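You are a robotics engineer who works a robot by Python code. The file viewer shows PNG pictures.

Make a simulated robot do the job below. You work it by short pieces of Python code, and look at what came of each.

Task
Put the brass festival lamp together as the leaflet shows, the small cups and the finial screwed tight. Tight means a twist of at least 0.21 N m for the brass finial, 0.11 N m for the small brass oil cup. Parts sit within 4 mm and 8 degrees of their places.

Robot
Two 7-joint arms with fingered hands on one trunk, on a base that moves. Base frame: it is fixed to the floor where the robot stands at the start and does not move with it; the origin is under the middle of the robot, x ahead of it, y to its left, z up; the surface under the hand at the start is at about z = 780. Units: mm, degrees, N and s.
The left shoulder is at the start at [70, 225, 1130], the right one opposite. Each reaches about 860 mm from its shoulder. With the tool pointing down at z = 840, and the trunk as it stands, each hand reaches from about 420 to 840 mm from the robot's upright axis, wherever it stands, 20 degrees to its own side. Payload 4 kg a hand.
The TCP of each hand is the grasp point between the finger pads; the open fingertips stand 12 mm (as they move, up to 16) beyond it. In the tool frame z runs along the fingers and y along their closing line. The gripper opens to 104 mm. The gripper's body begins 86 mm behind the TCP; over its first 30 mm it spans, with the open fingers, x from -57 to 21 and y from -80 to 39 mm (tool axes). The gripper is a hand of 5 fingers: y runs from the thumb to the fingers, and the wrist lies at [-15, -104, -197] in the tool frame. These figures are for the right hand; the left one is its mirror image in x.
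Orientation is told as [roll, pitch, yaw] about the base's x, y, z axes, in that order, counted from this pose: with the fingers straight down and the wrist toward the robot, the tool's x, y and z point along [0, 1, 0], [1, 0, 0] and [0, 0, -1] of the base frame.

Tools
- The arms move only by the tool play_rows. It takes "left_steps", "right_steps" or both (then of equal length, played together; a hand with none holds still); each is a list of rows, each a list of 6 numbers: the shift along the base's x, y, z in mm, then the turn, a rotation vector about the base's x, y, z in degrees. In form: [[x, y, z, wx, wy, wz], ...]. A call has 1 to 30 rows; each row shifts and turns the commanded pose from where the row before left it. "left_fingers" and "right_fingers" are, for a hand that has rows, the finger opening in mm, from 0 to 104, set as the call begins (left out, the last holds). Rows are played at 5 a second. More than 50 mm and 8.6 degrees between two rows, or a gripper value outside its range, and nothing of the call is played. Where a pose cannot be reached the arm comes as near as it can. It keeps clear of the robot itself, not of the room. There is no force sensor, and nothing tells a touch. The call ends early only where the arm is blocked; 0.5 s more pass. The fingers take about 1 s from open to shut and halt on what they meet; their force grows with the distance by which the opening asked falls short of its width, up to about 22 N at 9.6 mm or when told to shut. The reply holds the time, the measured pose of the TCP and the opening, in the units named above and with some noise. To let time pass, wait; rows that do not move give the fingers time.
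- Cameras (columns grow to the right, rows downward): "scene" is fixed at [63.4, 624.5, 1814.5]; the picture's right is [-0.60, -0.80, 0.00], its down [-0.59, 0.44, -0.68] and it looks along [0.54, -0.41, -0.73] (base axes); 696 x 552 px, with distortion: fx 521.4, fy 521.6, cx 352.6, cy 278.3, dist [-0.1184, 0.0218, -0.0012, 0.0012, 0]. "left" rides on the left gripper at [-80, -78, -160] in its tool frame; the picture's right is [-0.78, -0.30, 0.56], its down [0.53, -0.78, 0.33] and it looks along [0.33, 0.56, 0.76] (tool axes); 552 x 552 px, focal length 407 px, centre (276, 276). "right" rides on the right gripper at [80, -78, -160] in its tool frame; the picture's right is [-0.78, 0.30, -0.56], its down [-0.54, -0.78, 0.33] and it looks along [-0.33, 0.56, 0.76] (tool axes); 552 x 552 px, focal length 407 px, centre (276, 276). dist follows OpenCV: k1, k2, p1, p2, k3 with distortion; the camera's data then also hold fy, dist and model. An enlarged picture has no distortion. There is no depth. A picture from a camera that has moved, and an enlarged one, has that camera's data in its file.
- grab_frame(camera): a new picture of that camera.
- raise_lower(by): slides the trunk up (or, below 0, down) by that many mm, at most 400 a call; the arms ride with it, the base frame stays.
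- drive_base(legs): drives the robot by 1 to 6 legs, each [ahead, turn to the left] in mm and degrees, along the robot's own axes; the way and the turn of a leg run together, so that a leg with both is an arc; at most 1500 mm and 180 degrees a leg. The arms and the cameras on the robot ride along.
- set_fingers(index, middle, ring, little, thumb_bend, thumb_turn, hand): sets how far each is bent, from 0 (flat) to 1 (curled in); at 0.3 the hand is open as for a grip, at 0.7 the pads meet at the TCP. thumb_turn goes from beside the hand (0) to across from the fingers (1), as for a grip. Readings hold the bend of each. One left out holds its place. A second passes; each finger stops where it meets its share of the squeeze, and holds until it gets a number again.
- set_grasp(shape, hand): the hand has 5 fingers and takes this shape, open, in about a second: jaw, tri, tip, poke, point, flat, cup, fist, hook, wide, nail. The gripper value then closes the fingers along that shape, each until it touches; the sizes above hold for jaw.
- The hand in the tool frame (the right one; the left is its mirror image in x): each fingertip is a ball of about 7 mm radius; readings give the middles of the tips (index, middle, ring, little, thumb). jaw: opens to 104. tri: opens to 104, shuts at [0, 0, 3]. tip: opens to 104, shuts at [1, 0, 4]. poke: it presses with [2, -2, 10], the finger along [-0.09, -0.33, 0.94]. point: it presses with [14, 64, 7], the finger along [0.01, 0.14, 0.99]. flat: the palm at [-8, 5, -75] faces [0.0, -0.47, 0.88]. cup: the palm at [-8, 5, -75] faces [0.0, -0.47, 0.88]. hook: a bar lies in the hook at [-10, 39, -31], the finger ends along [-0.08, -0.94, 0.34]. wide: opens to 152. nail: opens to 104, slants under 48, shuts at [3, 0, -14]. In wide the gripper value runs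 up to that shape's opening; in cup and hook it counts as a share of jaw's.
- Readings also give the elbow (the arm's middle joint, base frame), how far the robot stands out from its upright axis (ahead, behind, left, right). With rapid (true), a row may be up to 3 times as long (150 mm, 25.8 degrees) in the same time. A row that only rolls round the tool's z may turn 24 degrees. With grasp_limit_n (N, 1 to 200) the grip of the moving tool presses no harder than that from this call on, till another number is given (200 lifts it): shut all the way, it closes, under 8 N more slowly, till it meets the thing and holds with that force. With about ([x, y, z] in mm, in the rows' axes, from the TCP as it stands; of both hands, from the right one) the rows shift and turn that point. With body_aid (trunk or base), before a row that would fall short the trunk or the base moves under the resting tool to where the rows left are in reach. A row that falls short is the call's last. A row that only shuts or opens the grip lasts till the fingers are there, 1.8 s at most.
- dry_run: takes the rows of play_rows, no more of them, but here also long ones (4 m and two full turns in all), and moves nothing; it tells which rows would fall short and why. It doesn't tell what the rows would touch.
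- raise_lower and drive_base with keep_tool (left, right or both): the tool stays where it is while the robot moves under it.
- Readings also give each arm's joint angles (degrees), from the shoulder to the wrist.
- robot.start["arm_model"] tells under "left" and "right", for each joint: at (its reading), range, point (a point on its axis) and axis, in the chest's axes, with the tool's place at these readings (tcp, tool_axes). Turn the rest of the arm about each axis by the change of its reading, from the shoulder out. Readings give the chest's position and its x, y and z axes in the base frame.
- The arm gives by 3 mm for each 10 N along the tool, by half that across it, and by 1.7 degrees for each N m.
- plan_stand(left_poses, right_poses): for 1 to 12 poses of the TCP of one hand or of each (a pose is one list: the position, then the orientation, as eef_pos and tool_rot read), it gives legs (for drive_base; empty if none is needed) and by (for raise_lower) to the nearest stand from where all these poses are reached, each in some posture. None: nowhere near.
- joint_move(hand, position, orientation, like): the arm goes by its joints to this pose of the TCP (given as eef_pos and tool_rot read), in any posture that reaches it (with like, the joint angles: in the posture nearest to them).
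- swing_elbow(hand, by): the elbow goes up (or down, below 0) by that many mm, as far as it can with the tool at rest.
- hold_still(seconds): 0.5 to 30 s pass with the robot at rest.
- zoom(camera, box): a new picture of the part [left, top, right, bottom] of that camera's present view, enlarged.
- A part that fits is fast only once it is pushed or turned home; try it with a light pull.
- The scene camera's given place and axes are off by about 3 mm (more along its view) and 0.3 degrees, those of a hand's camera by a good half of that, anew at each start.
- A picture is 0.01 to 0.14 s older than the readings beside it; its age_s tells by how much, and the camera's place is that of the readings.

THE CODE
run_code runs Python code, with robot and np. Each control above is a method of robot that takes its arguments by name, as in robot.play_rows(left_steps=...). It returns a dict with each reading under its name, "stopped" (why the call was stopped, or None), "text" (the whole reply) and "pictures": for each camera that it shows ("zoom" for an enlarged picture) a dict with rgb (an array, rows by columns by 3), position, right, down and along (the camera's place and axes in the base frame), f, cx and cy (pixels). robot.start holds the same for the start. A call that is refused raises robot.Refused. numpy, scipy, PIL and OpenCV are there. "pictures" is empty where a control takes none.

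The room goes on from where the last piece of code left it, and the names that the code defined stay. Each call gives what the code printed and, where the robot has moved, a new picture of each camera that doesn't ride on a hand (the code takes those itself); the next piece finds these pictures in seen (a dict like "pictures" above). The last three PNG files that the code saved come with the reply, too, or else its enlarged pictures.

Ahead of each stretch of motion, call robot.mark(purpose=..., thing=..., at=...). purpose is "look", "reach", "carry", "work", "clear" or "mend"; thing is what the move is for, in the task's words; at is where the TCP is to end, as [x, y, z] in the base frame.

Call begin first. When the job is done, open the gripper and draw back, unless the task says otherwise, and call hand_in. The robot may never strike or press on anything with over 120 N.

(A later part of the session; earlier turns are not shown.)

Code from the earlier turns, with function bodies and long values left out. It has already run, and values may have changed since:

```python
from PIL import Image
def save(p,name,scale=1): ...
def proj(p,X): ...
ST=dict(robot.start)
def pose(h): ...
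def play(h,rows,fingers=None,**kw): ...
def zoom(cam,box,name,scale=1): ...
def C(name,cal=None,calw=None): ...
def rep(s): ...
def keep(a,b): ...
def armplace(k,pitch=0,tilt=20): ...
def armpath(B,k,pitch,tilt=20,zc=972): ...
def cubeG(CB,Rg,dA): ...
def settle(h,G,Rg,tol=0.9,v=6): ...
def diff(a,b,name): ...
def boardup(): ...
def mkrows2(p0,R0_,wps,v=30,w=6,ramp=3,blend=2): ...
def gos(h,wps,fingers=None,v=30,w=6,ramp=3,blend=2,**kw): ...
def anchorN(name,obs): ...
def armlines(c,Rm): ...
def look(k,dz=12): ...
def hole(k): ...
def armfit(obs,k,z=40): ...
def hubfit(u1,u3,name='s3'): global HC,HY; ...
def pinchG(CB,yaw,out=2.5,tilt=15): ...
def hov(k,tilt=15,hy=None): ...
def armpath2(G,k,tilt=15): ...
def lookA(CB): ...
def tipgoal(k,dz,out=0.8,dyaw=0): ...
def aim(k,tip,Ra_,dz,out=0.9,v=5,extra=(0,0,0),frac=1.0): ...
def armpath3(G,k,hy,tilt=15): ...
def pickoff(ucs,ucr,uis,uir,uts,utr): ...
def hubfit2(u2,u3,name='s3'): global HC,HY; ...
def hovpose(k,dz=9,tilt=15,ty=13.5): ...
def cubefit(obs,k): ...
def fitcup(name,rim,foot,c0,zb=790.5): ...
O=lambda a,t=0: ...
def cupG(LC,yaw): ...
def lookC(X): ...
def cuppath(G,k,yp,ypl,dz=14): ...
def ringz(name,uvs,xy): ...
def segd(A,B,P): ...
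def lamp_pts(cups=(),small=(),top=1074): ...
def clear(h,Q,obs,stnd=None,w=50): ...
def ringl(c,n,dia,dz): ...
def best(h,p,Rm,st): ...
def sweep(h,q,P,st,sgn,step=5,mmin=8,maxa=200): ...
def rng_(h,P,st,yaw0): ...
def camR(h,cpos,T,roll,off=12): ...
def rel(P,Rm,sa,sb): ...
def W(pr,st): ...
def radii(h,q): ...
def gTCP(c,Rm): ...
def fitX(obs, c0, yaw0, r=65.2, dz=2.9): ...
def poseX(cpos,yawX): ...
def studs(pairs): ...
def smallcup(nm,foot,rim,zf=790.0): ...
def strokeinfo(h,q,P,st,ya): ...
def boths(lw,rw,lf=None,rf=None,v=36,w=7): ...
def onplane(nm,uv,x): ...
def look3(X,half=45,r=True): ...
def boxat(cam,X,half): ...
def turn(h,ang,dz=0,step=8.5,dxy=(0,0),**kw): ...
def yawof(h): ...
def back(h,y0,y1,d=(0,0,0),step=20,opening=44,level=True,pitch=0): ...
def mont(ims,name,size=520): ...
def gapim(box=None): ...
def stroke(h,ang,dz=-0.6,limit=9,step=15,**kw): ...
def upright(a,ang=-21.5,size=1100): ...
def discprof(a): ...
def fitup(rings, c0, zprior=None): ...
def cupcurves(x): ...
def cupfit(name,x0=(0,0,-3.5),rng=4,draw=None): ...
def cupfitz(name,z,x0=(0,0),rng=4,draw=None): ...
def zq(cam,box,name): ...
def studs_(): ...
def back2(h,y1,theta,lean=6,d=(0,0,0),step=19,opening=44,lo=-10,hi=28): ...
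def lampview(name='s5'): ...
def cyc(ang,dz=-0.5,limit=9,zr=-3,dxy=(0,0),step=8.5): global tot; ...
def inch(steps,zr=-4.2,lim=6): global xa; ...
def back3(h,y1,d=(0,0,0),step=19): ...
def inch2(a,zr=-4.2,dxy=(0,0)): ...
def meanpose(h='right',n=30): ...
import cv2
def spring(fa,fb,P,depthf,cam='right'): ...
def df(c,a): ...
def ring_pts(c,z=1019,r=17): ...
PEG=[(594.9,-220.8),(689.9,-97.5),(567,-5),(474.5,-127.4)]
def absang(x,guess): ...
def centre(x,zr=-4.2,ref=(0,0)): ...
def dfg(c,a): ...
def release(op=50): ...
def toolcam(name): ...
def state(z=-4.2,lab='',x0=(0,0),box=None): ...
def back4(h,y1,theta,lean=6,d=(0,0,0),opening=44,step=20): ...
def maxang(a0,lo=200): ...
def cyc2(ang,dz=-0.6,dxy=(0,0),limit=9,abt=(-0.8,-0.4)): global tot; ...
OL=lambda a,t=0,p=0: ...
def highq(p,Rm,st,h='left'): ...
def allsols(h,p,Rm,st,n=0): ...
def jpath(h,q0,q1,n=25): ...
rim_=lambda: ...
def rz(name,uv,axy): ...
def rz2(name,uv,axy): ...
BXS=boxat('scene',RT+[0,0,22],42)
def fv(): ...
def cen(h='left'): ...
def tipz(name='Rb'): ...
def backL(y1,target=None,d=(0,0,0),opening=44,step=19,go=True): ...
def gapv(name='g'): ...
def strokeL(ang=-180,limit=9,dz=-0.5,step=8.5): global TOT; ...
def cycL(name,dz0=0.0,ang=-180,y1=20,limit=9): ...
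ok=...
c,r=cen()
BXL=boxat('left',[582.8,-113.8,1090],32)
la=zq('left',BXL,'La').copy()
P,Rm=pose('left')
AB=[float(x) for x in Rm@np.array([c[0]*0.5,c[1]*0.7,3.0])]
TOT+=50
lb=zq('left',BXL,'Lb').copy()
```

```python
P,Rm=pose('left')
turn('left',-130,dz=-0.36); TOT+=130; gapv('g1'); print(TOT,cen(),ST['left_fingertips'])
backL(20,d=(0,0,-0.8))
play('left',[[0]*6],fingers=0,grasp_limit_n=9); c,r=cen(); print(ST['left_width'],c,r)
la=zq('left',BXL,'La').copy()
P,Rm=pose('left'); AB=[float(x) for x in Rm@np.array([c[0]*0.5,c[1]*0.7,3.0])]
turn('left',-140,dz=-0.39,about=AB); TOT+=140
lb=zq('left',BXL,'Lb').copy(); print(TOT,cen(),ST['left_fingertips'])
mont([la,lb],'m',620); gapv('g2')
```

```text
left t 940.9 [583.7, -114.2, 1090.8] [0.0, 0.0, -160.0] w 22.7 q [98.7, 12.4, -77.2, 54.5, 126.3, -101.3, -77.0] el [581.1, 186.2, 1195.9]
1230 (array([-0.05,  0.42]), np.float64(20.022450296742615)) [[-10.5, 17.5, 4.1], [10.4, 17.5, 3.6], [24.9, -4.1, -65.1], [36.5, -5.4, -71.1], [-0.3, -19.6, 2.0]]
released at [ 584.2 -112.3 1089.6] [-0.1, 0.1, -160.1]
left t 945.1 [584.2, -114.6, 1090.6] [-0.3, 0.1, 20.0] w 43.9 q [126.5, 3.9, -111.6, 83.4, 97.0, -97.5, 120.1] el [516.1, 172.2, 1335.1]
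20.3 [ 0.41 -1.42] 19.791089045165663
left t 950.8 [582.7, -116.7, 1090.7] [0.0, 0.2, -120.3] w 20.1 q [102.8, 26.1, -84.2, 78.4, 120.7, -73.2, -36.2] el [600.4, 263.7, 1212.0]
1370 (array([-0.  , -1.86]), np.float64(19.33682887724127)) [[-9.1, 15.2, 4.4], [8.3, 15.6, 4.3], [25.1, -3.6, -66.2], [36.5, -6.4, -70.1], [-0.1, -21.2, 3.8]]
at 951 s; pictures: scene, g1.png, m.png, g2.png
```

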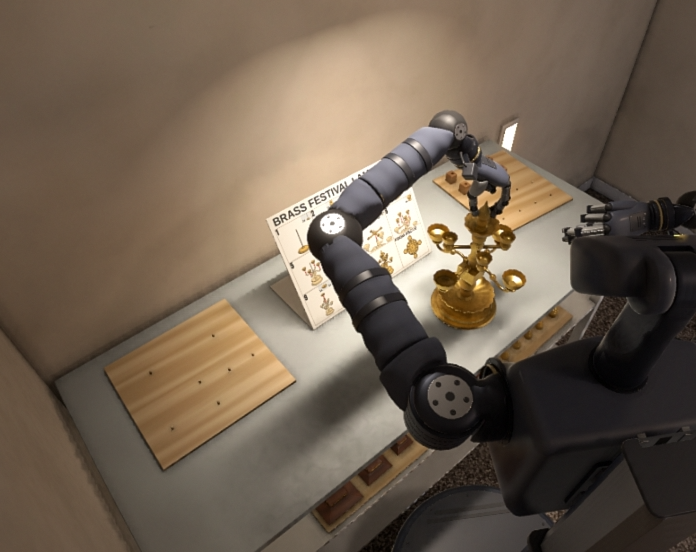

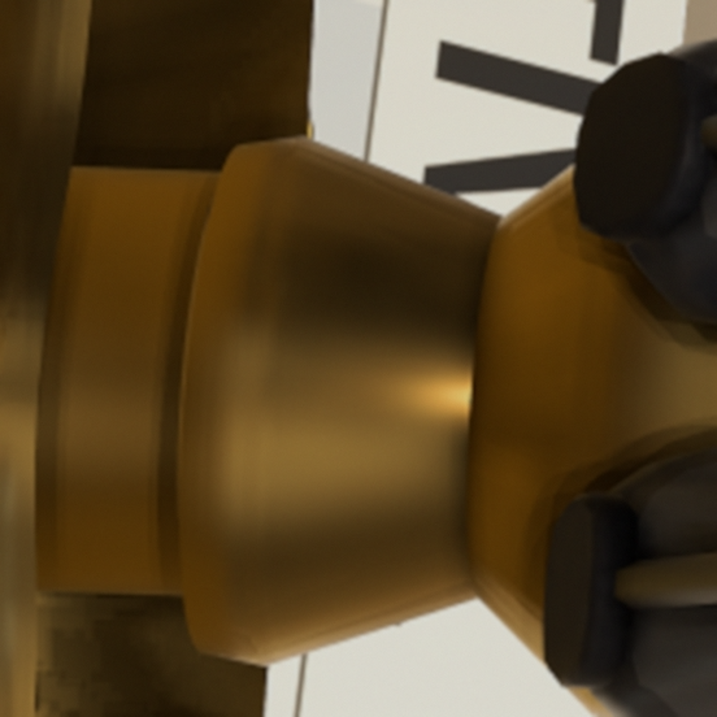

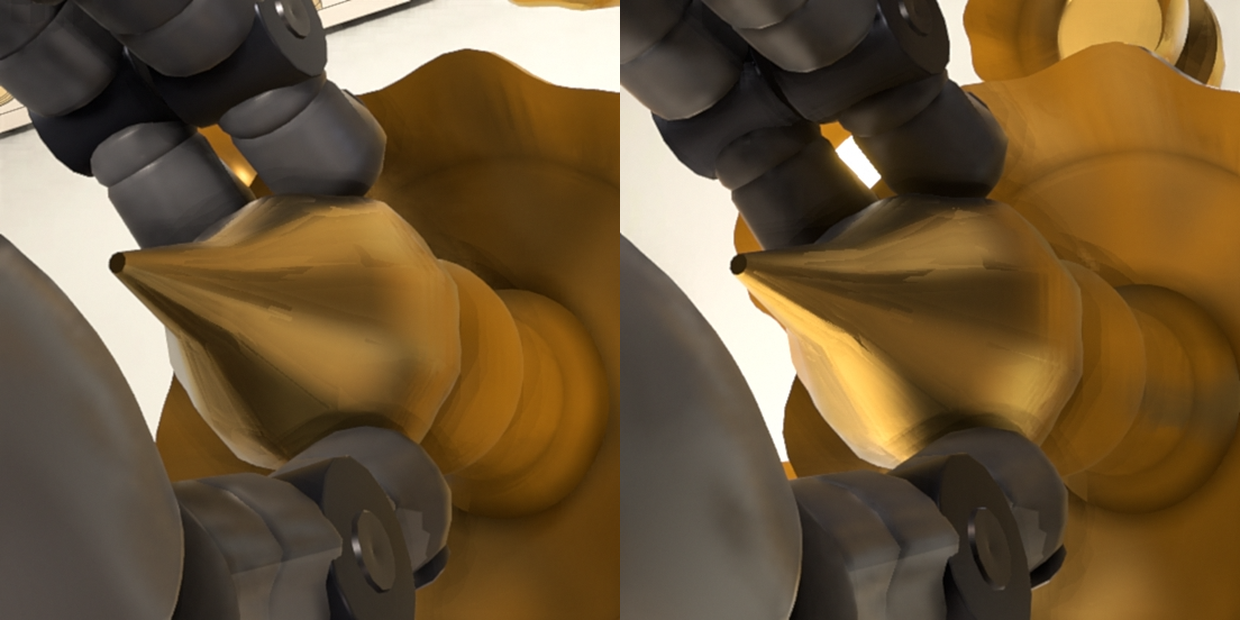

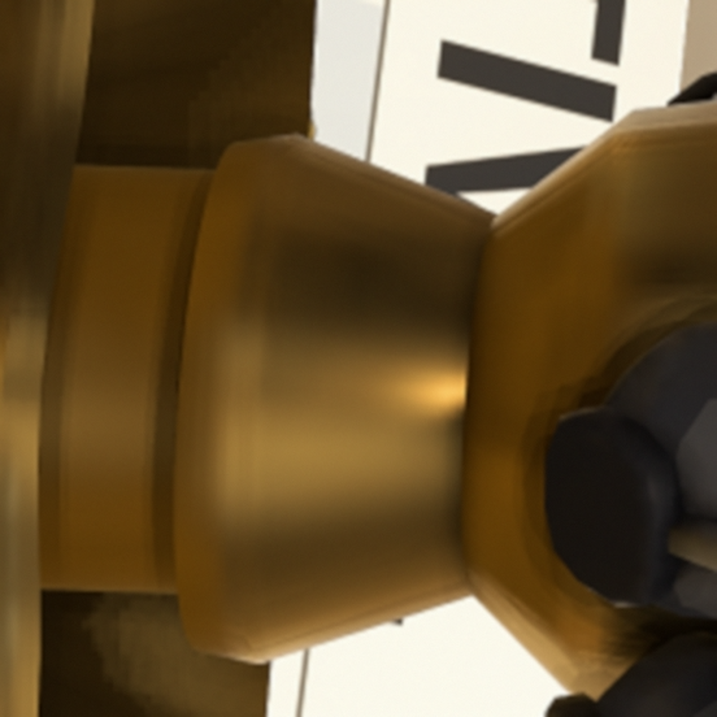

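```python
P,Rm=pose('left'); dd=Rm@np.array([0,-1.3,0.]); 
backL(-60,d=(dd[0],dd[1],-0.3))
play('left',[[0]*6],fingers=0,grasp_limit_n=18); c,r=cen(); print(ST['left_width'],c,r,ST['left_fingertips'])
la=zq('left',BXL,'La').copy()
BXW=boxat('scene',[582.8,-113.8,930],170); sw0=zq('scene',BXW,'W0').copy()
P,Rm=pose('left'); AB=[float(x) for x in Rm@np.array([c[0]*0.5,c[1]*0.7,3.0])]
turn('left',-40,dz=-0.11,about=AB); TOT+=40
lb=zq('left',BXL,'Lb').copy(); print(TOT,cen(),ST['left_fingertips'])
mont([la,lb],'m',620); gapv('g2')
p=robot.grab_frame(camera='left')['pictures']['left']; save(p,'lf.png',1.3)
```

```text
released at [ 582.4 -115.4 1089.3] [-0.1, 0.2, -120.0]
left t 954.4 [581.5, -114.7, 1089.5] [0.0, 0.1, -60.0] w 43.8 q [120.5, 28.3, -102.7, 100.4, 90.8, -60.4, 46.5] el [574.9, 292.0, 1290.6]
21.0 [0.4  1.13] 19.336913777070997 [[-9.9, 17.5, 5.6], [8.9, 18.5, 3.9], [25.3, -6.4, -60.4], [36.0, -7.2, -65.6], [0.0, -18.2, 3.0]]
left t 957.8 [582.0, -114.4, 1089.9] [-0.1, 0.0, -100.2] w 19.7 q [107.8, 30.4, -90.3, 88.8, 112.1, -62.6, -11.2] el [596.2, 292.0, 1234.4]
1410 (array([1.67, 0.74]), np.float64(19.010855712926173)) [[-9.8, 15.9, 4.5], [8.7, 18.4, 2.8], [25.5, -5.6, -64.9], [37.0, -4.8, -69.5], [0.0, -18.2, 3.0]]
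at 958 s; pictures: scene, m.png, g2.png, lf.png
```

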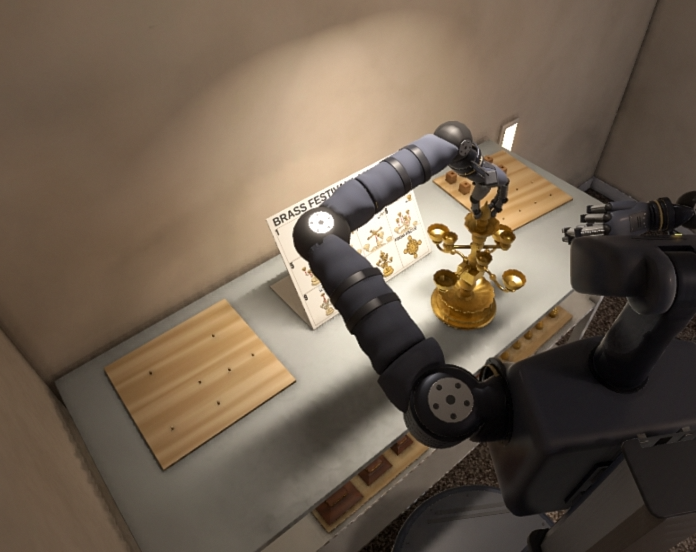

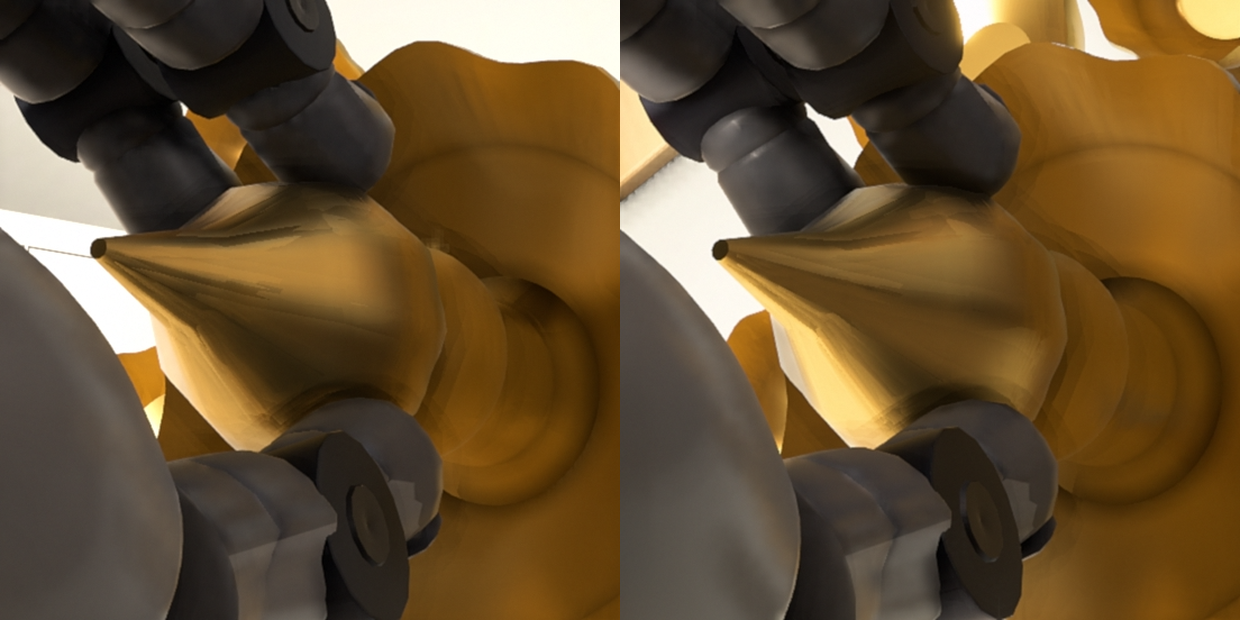

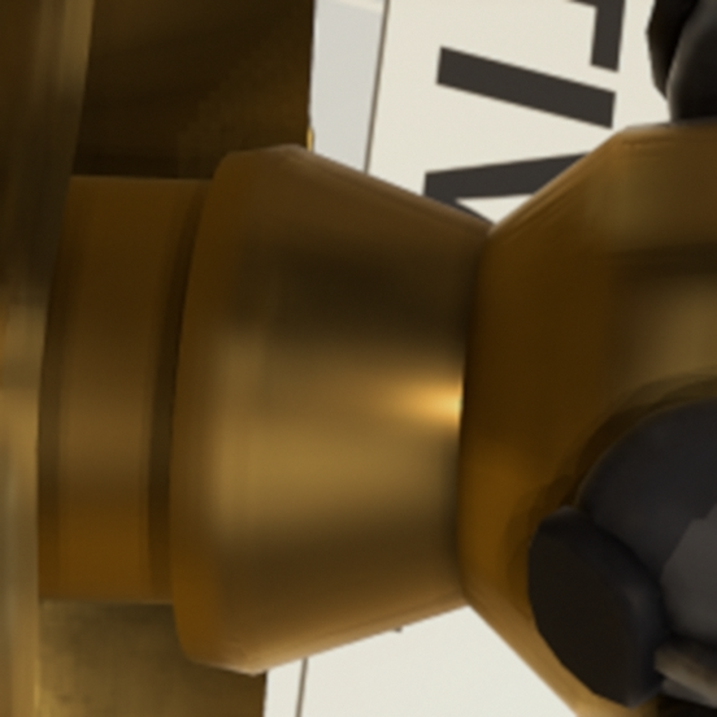

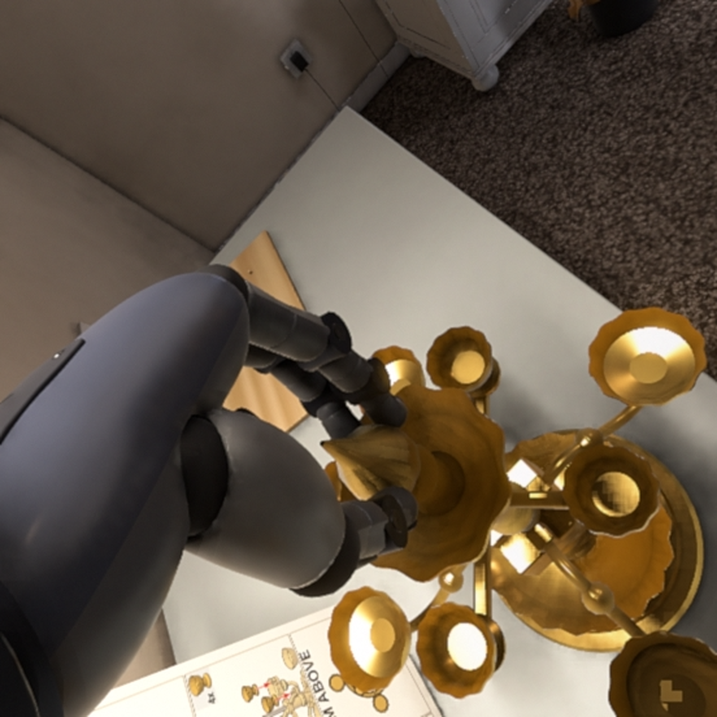

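```python
def lampchk():
    a=cv2.cvtColor(sw0,cv2.COLOR_RGB2GRAY); b_=zq('scene',BXW,'W1').copy(); b=cv2.cvtColor(b_,cv2.COLOR_RGB2GRAY); c=C('W0'); out=[]
    X0=np.array([582.8,-113.8,0])
    m=np.zeros_like(a); 
    pts={}
    for k,cc in enumerate(PEG):
        u,v=proj(c,np.r_[cc,962]); u,v=int(u),int(v); h=34
        if u-h-8<0 or v-h-8<0 or u+h+8>a.shape[1] or v+h+8>a.shape[0]: continue
        A=cv2.Canny(a[v-h:v+h,u-h:u+h],60,140).astype(np.float32); B=cv2.Canny(b[v-h:v+h,u-h:u+h],60,140).astype(np.float32)
        (dx,dy),q=cv2.phaseCorrelate(cv2.GaussianBlur(A,(0,0),1.2),cv2.GaussianBlur(B,(0,0),1.2)); out.append((k,round(dx,1),round(dy,1),round(q,2)))
    print('cups px',out,'px/mm',round(c['f']/np.linalg.norm(np.array([582.8,-113.8,962])-c['position']),2)); return b_
def inchL(a=-12):
    global TOT
    l0=zq('left',BXL,'La').copy()
    turn('left',a,dz=a/360.,step=4); TOT-=a
    l1=zq('left',BXL,'Lb').copy(); print(TOT,cen(),ST['left_fingertips']); w=lampchk()
    mont([l0,l1],'m',700); Image.fromarray(np.hstack([sw0,w])).save('w.png')
inchL(-12)
```

```text
left t 959.2 [583.4, -114.8, 1090.8] [-0.2, 0.2, -112.2] w 19.7 q [104.3, 28.4, -86.1, 83.1, 117.5, -68.7, -26.5] el [600.4, 276.2, 1219.4]
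1422 (array([1.67, 0.74]), np.float64(19.010855712926173)) [[-9.8, 15.9, 4.5], [8.7, 18.4, 2.8], [25.0, -4.0, -65.3], [37.0, -4.8, -69.5], [0.0, -18.2, 3.0]]
cups px [(0, -0.0, 0.2, 0.82), (1, 0.0, -0.1, 0.88), (2, 0.1, -0.3, 0.2), (3, -0.1, 0.0, 0.89)] px/mm 1.57
at 959 s; pictures: scene, m.png, w.png
```

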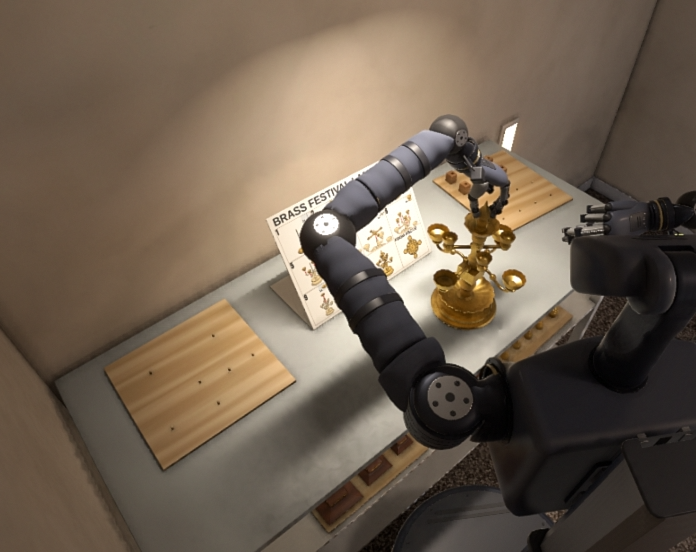

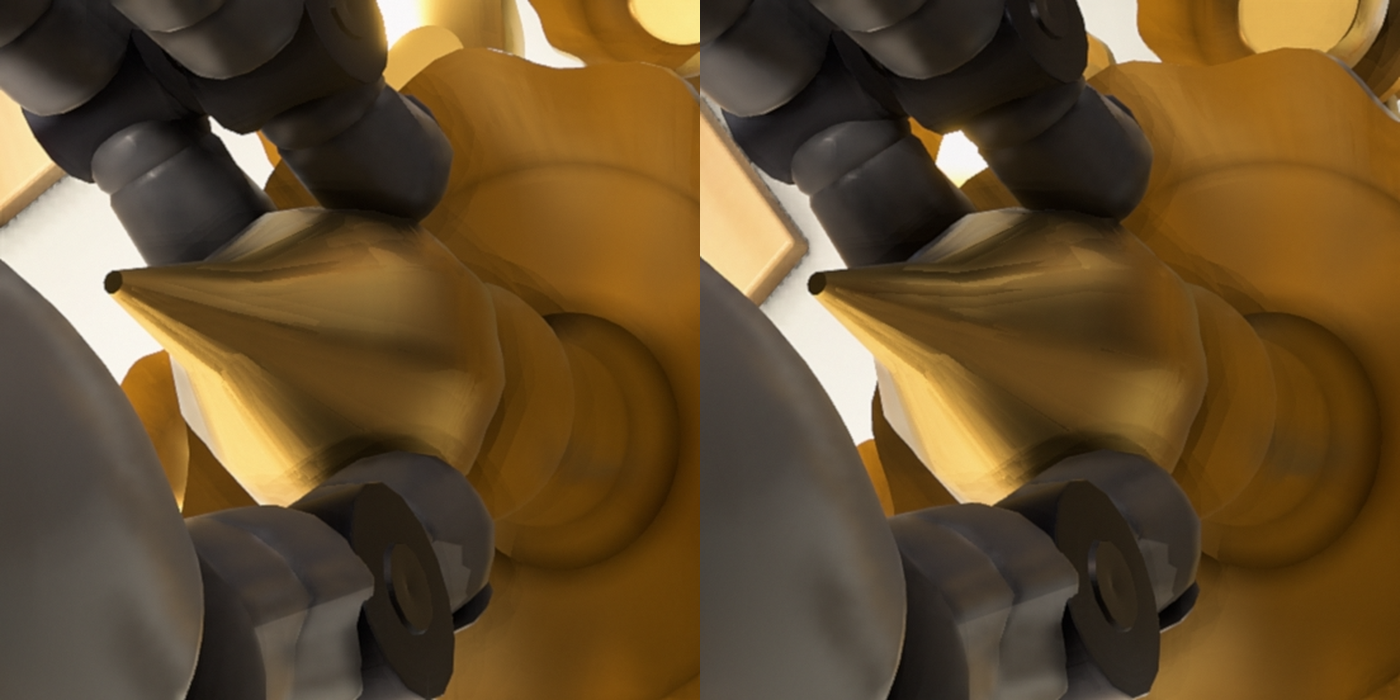

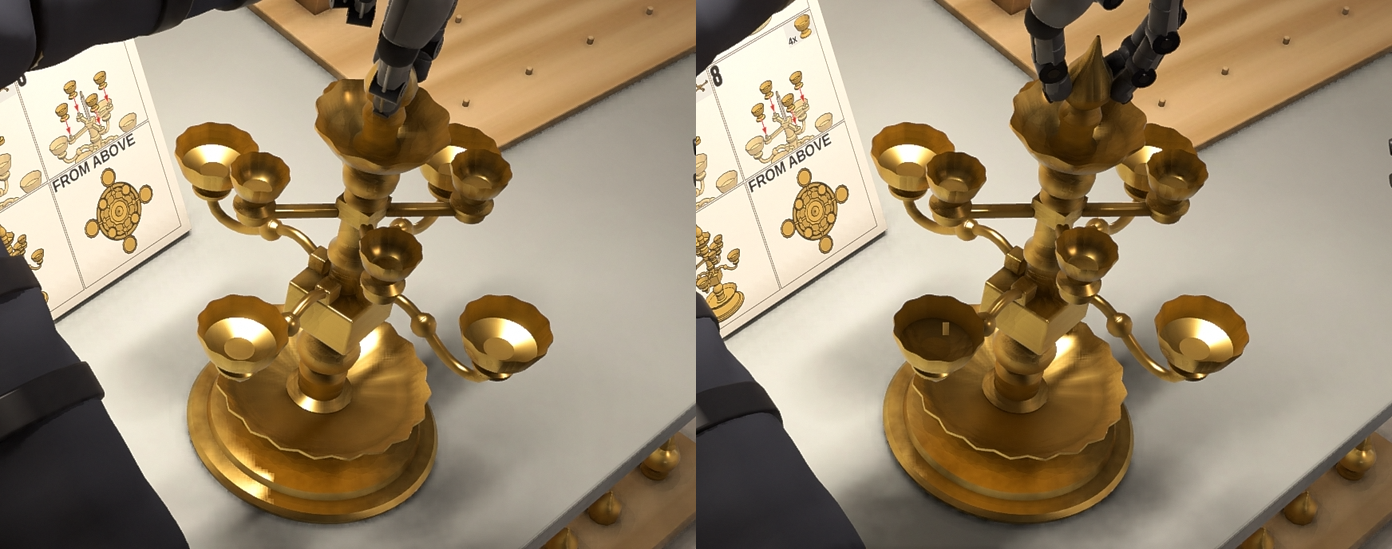

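```python
inchL(-12)
```

```text
left t 960.4 [583.7, -115.0, 1090.9] [0.1, 0.2, -124.3] w 19.7 q [102.4, 25.4, -83.9, 76.6, 122.4, -75.3, -41.2] el [598.7, 261.7, 1214.6]
1434 (array([1.72, 0.34]), np.float64(19.361510752464515)) [[-9.8, 15.9, 4.5], [8.7, 18.4, 2.8], [25.0, -4.0, -65.3], [37.0, -4.8, -69.5], [-1.2, -18.8, 2.7]]
cups px [(0, 0.2, 0.3, 0.92), (1, 0.1, -0.0, 0.9), (2, 0.2, -0.5, 0.29), (3, -0.1, 0.1, 0.88)] px/mm 1.57
at 960 s; pictures: scene, m.png, w.png
```

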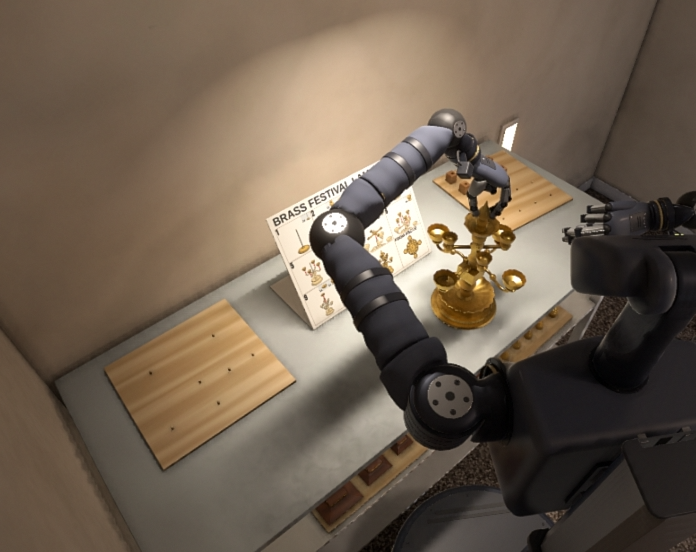

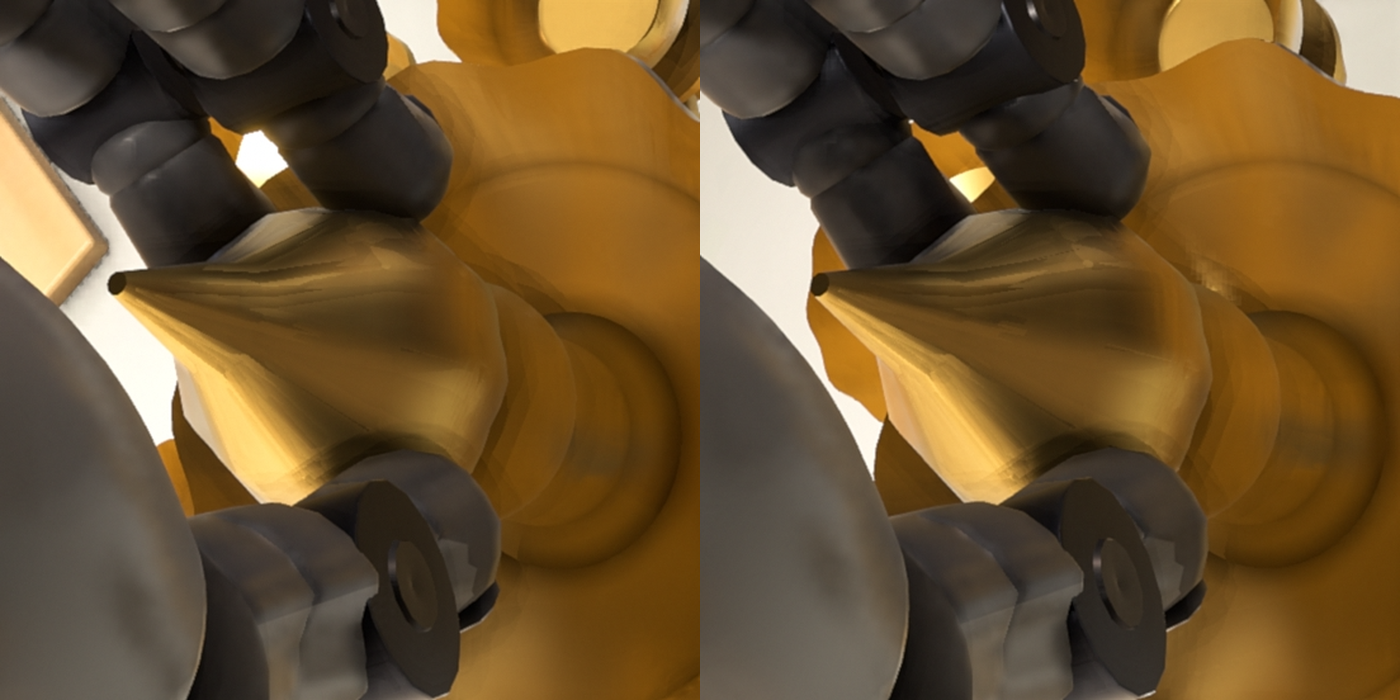

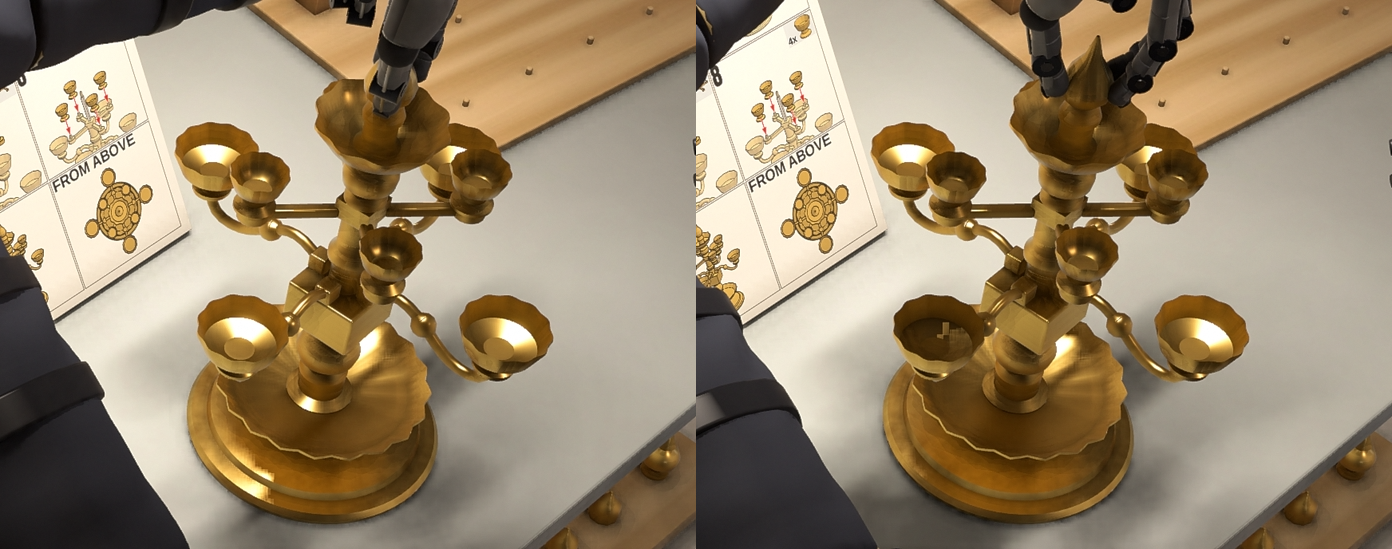

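```python
inchL(-10)
```

```text
left t 961.6 [583.8, -114.9, 1091.1] [0.0, 0.2, -134.2] w 19.2 q [100.8, 22.4, -81.7, 71.1, 124.7, -82.0, -51.6] el [597.2, 242.6, 1205.9]
1444 (array([0.88, 0.33]), np.float64(19.24063315996945)) [[-10.0, 16.2, 5.2], [7.2, 18.5, 2.8], [25.0, -4.0, -65.3], [37.0, -4.8, -69.5], [-1.2, -18.8, 2.7]]
cups px [(0, 0.1, 0.2, 0.84), (1, 0.1, -0.1, 0.93), (2, -0.5, -0.5, 0.46), (3, -0.1, 0.2, 0.87)] px/mm 1.57
at 962 s; pictures: scene, m.png, w.png
```

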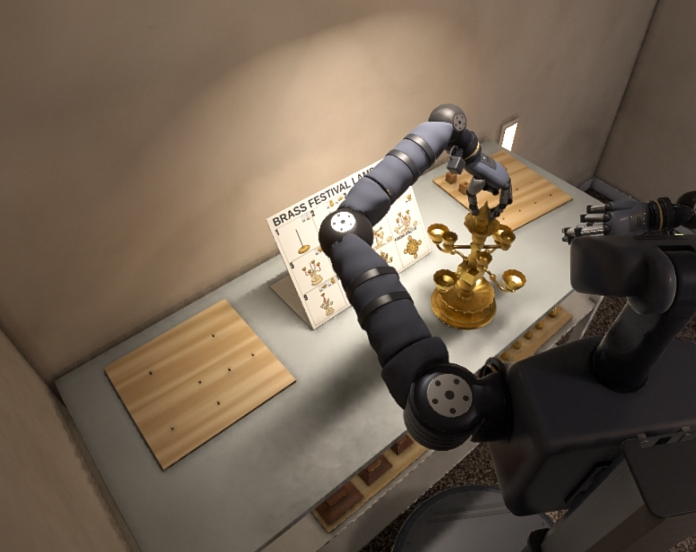

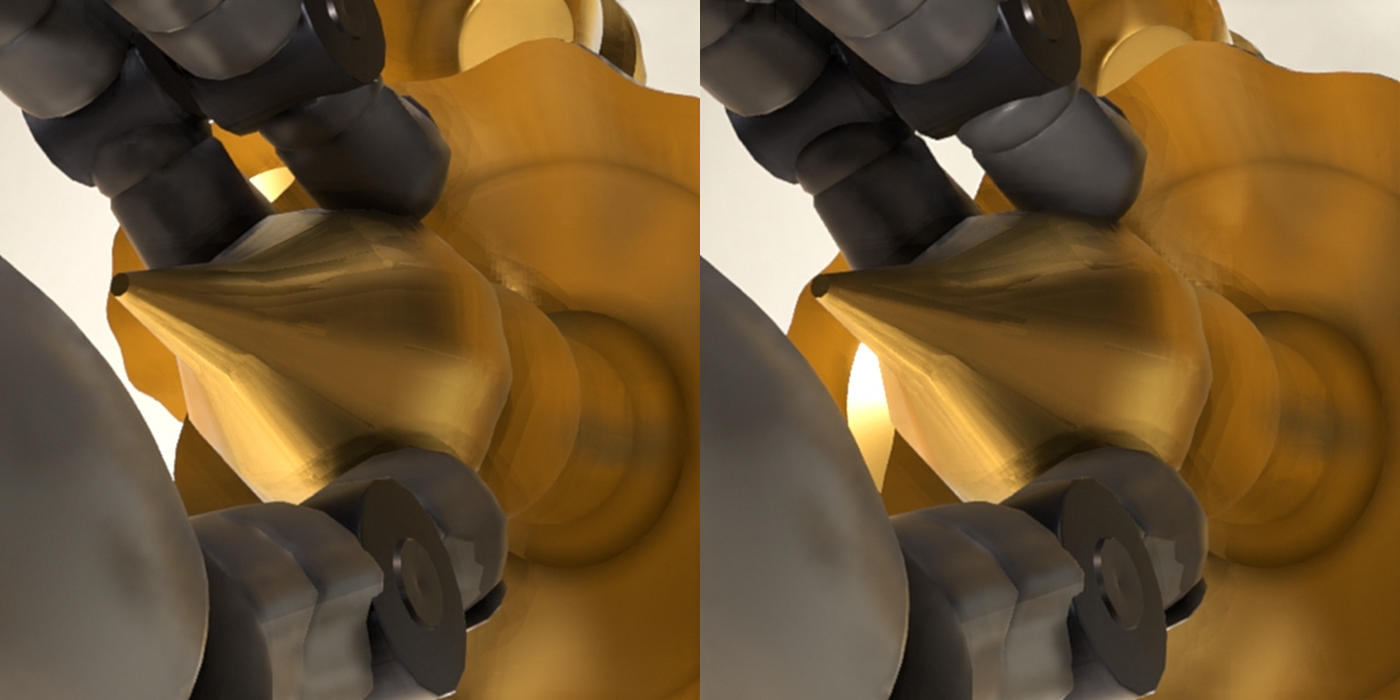

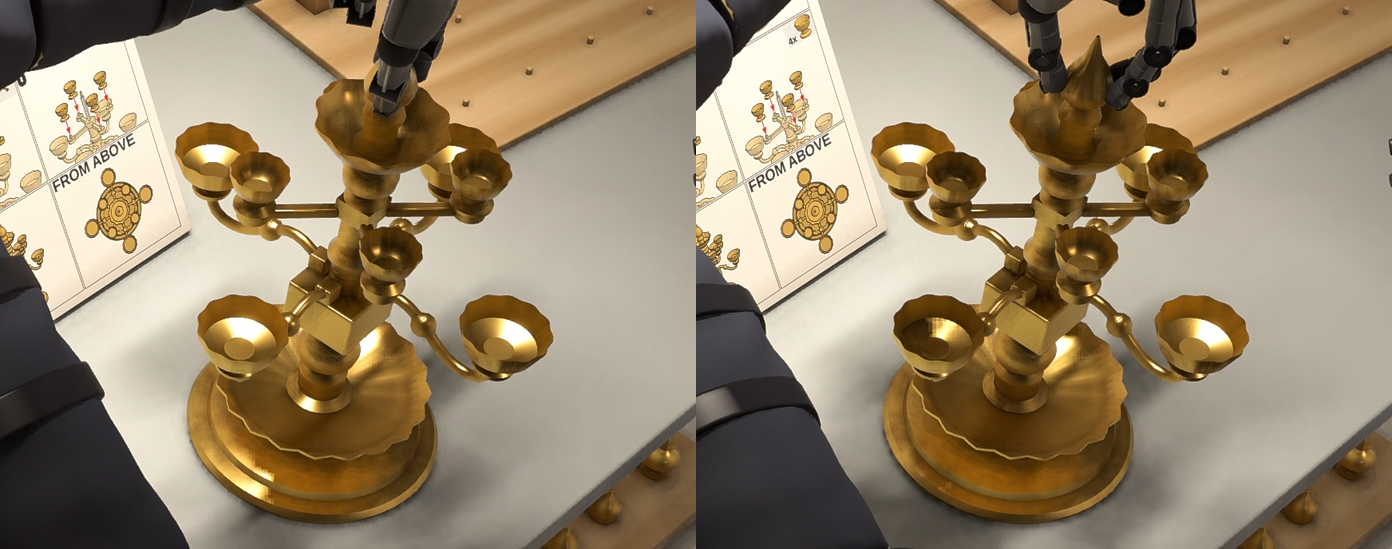

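```python
inchL(-10)
```

```text
left t 962.8 [583.8, -114.7, 1091.1] [0.1, 0.2, -144.2] w 19.3 q [99.8, 19.0, -79.9, 65.1, 126.2, -89.2, -61.7] el [596.6, 219.8, 1203.6]
1454 (array([0.84, 0.61]), np.float64(18.98851323372178)) [[-10.0, 16.2, 5.2], [7.2, 18.5, 2.8], [25.0, -4.0, -65.3], [37.0, -4.8, -69.5], [-0.9, -18.3, 3.4]]
cups px [(0, 0.3, 0.5, 0.86), (1, 0.0, -0.2, 0.91), (2, -0.5, -0.6, 0.55), (3, -0.6, 0.5, 0.87)] px/mm 1.57
at 963 s; pictures: scene, m.png, w.png
```

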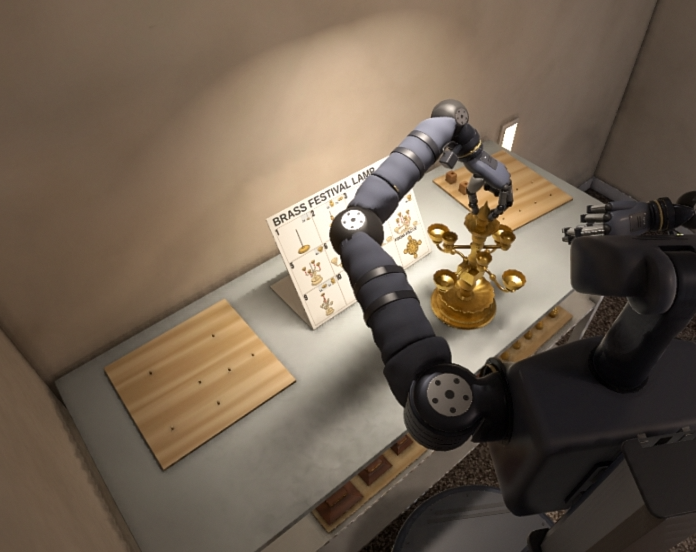

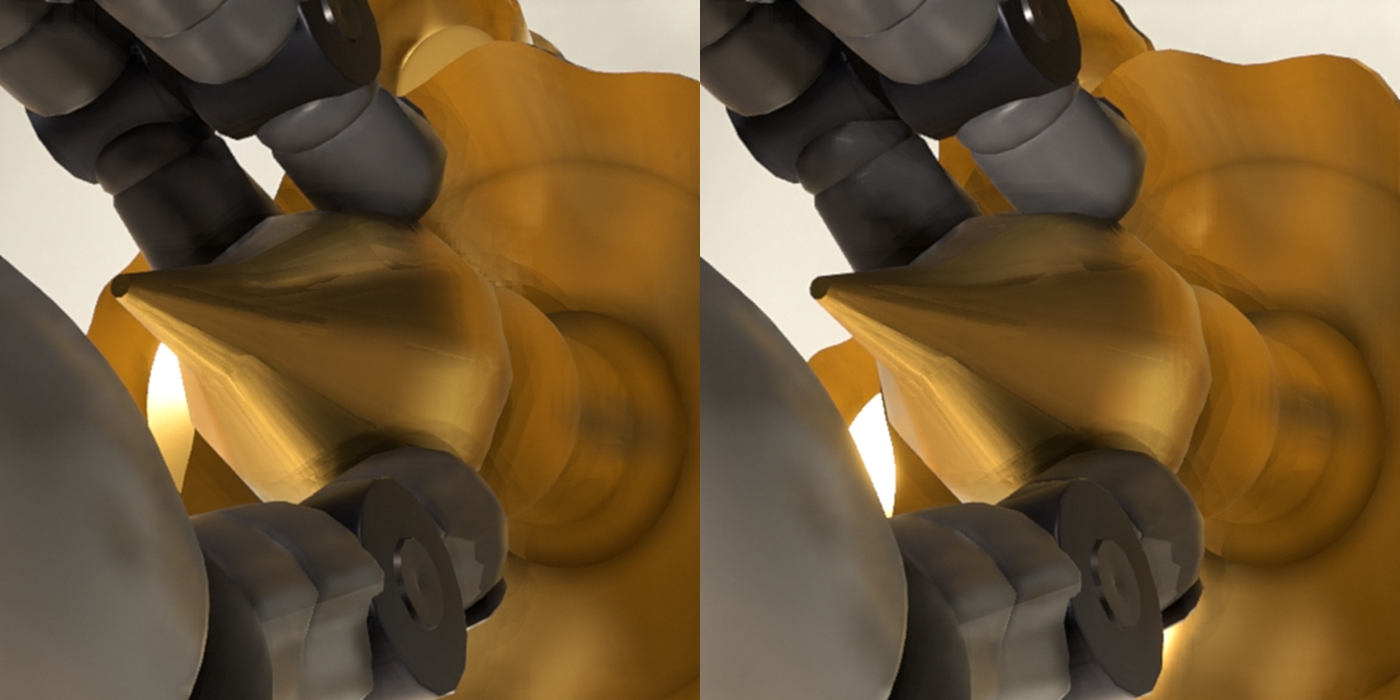

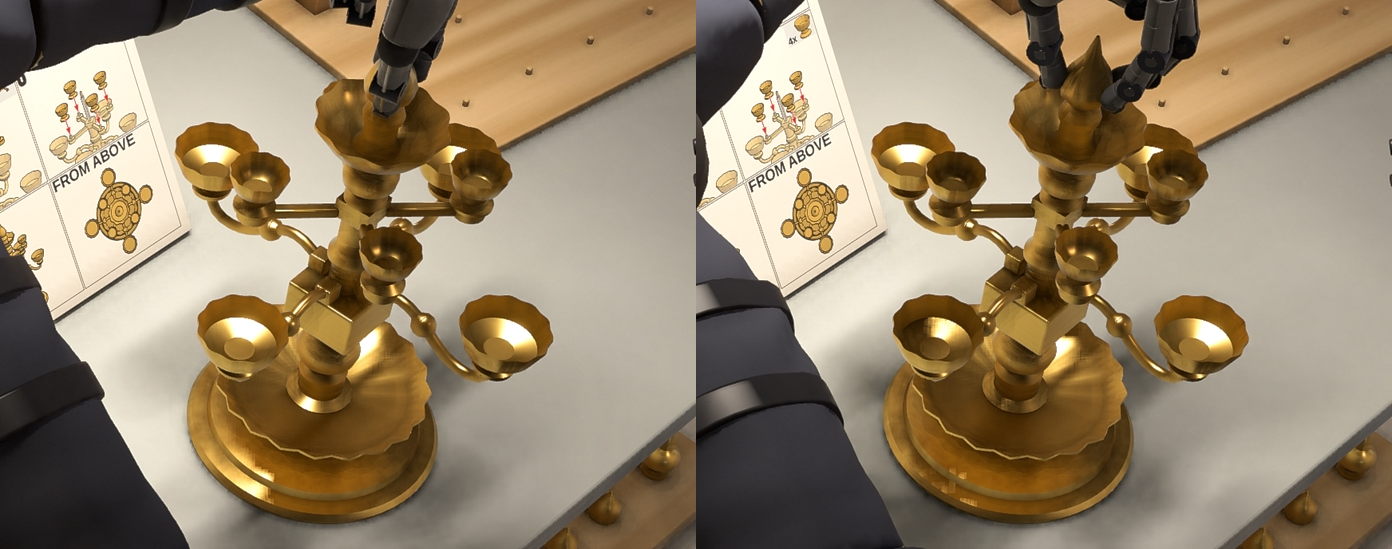

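```python
inchL(-10); gapv('g2')
```

```text
left t 963.9 [583.8, -114.9, 1091.0] [-0.2, -0.1, -153.9] w 19.2 q [100.4, 15.1, -80.8, 58.4, 129.0, -95.8, -71.9] el [589.1, 202.8, 1207.7]
1464 (array([0.82, 0.57]), np.float64(19.03561933874655)) [[-9.9, 16.3, 3.9], [7.2, 18.5, 2.8], [25.0, -4.0, -65.3], [37.0, -4.8, -69.5], [-0.8, -18.4, 3.0]]
cups px [(0, 0.5, 0.9, 0.81), (1, 0.2, -0.8, 0.86), (2, -0.9, -0.7, 0.6), (3, -0.9, 1.1, 0.85)] px/mm 1.57
at 964 s; pictures: scene, m.png, w.png, g2.png
```

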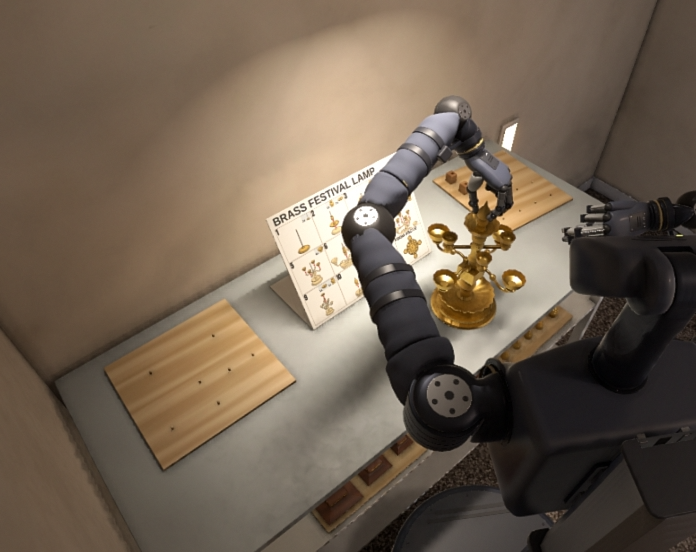

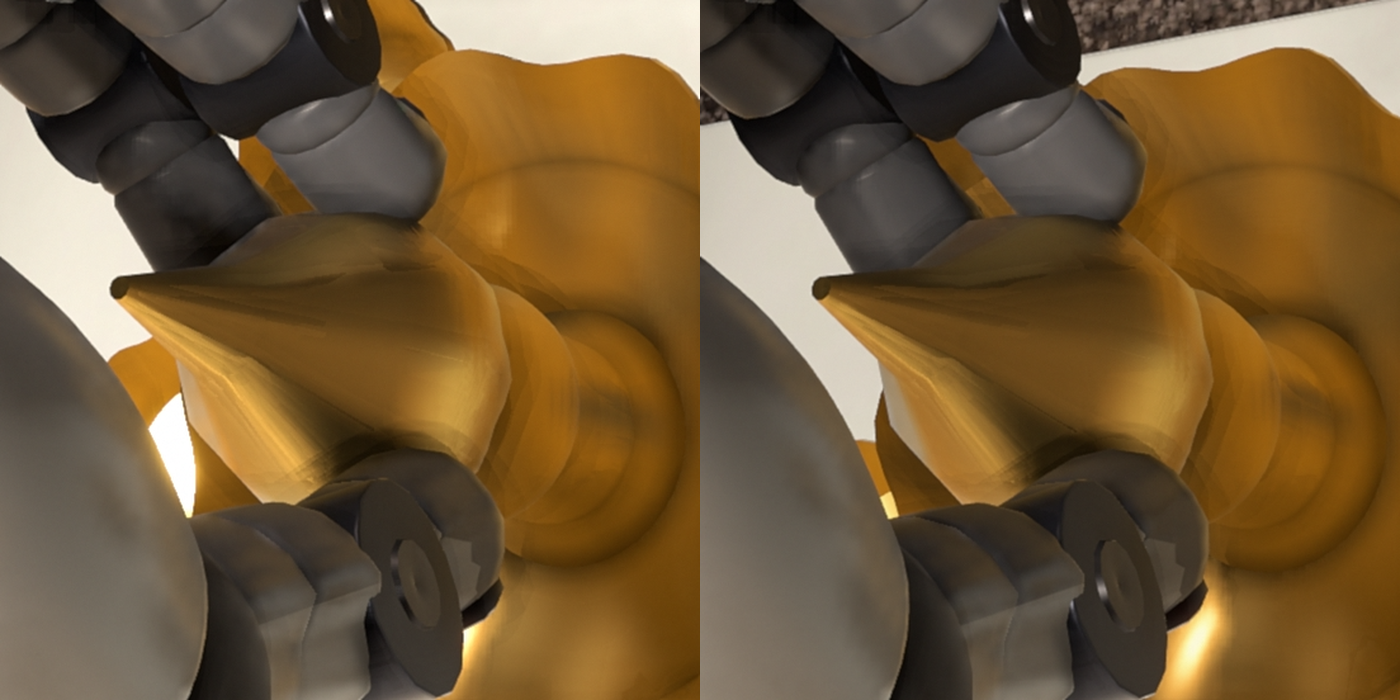

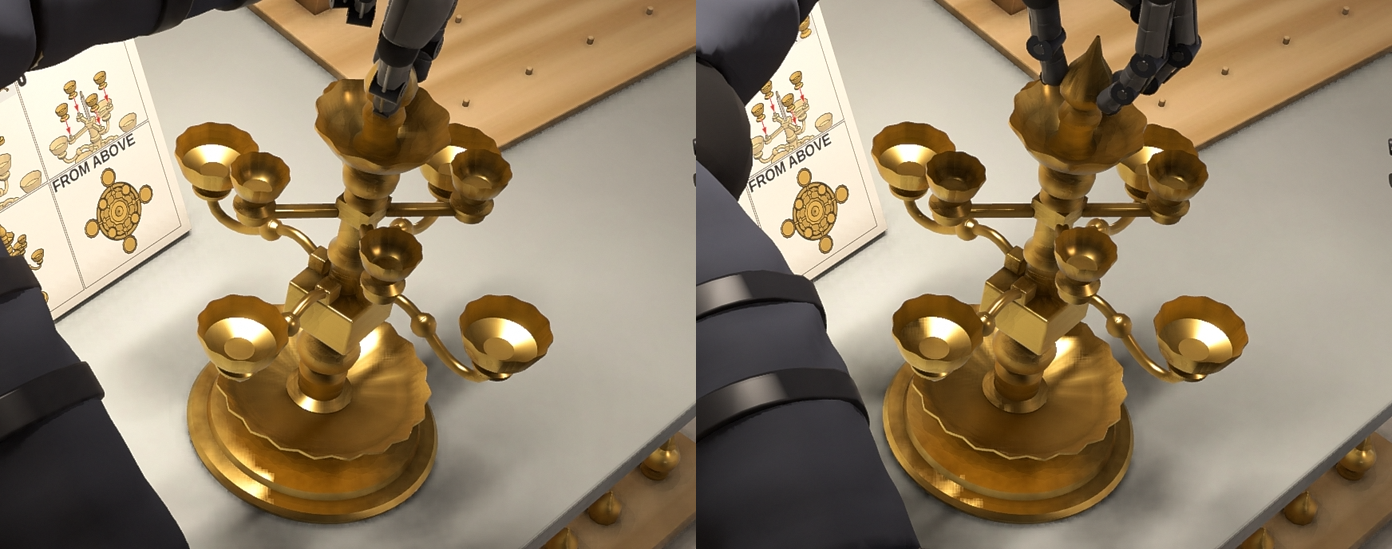

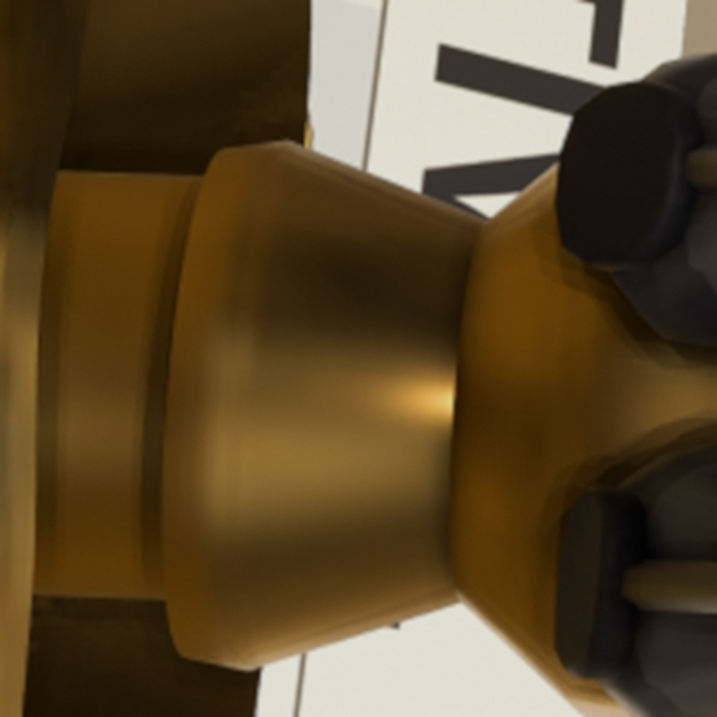

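```python
inchL(-9)
p=robot.grab_frame(camera='left')['pictures']['left']; save(p,'lf.png',1.3)
```

```text
left t 965.0 [583.8, -114.7, 1091.1] [-0.3, 0.2, -163.0] w 19.2 q [100.2, 11.3, -80.1, 52.4, 128.8, -102.8, -80.5] el [579.1, 178.7, 1207.0]
1473 (array([0.82, 0.57]), np.float64(19.03561933874655)) [[-9.9, 16.3, 3.9], [7.2, 18.5, 2.8], [25.0, -4.0, -65.3], [37.0, -4.8, -69.5], [-0.8, -18.4, 3.0]]
cups px [(0, 0.6, 0.8, 0.81), (1, 0.3, -0.8, 0.84), (2, -0.8, -0.9, 0.76), (3, -0.8, 1.1, 0.84)] px/mm 1.57
at 965 s; pictures: scene, m.png, w.png, lf.png
```

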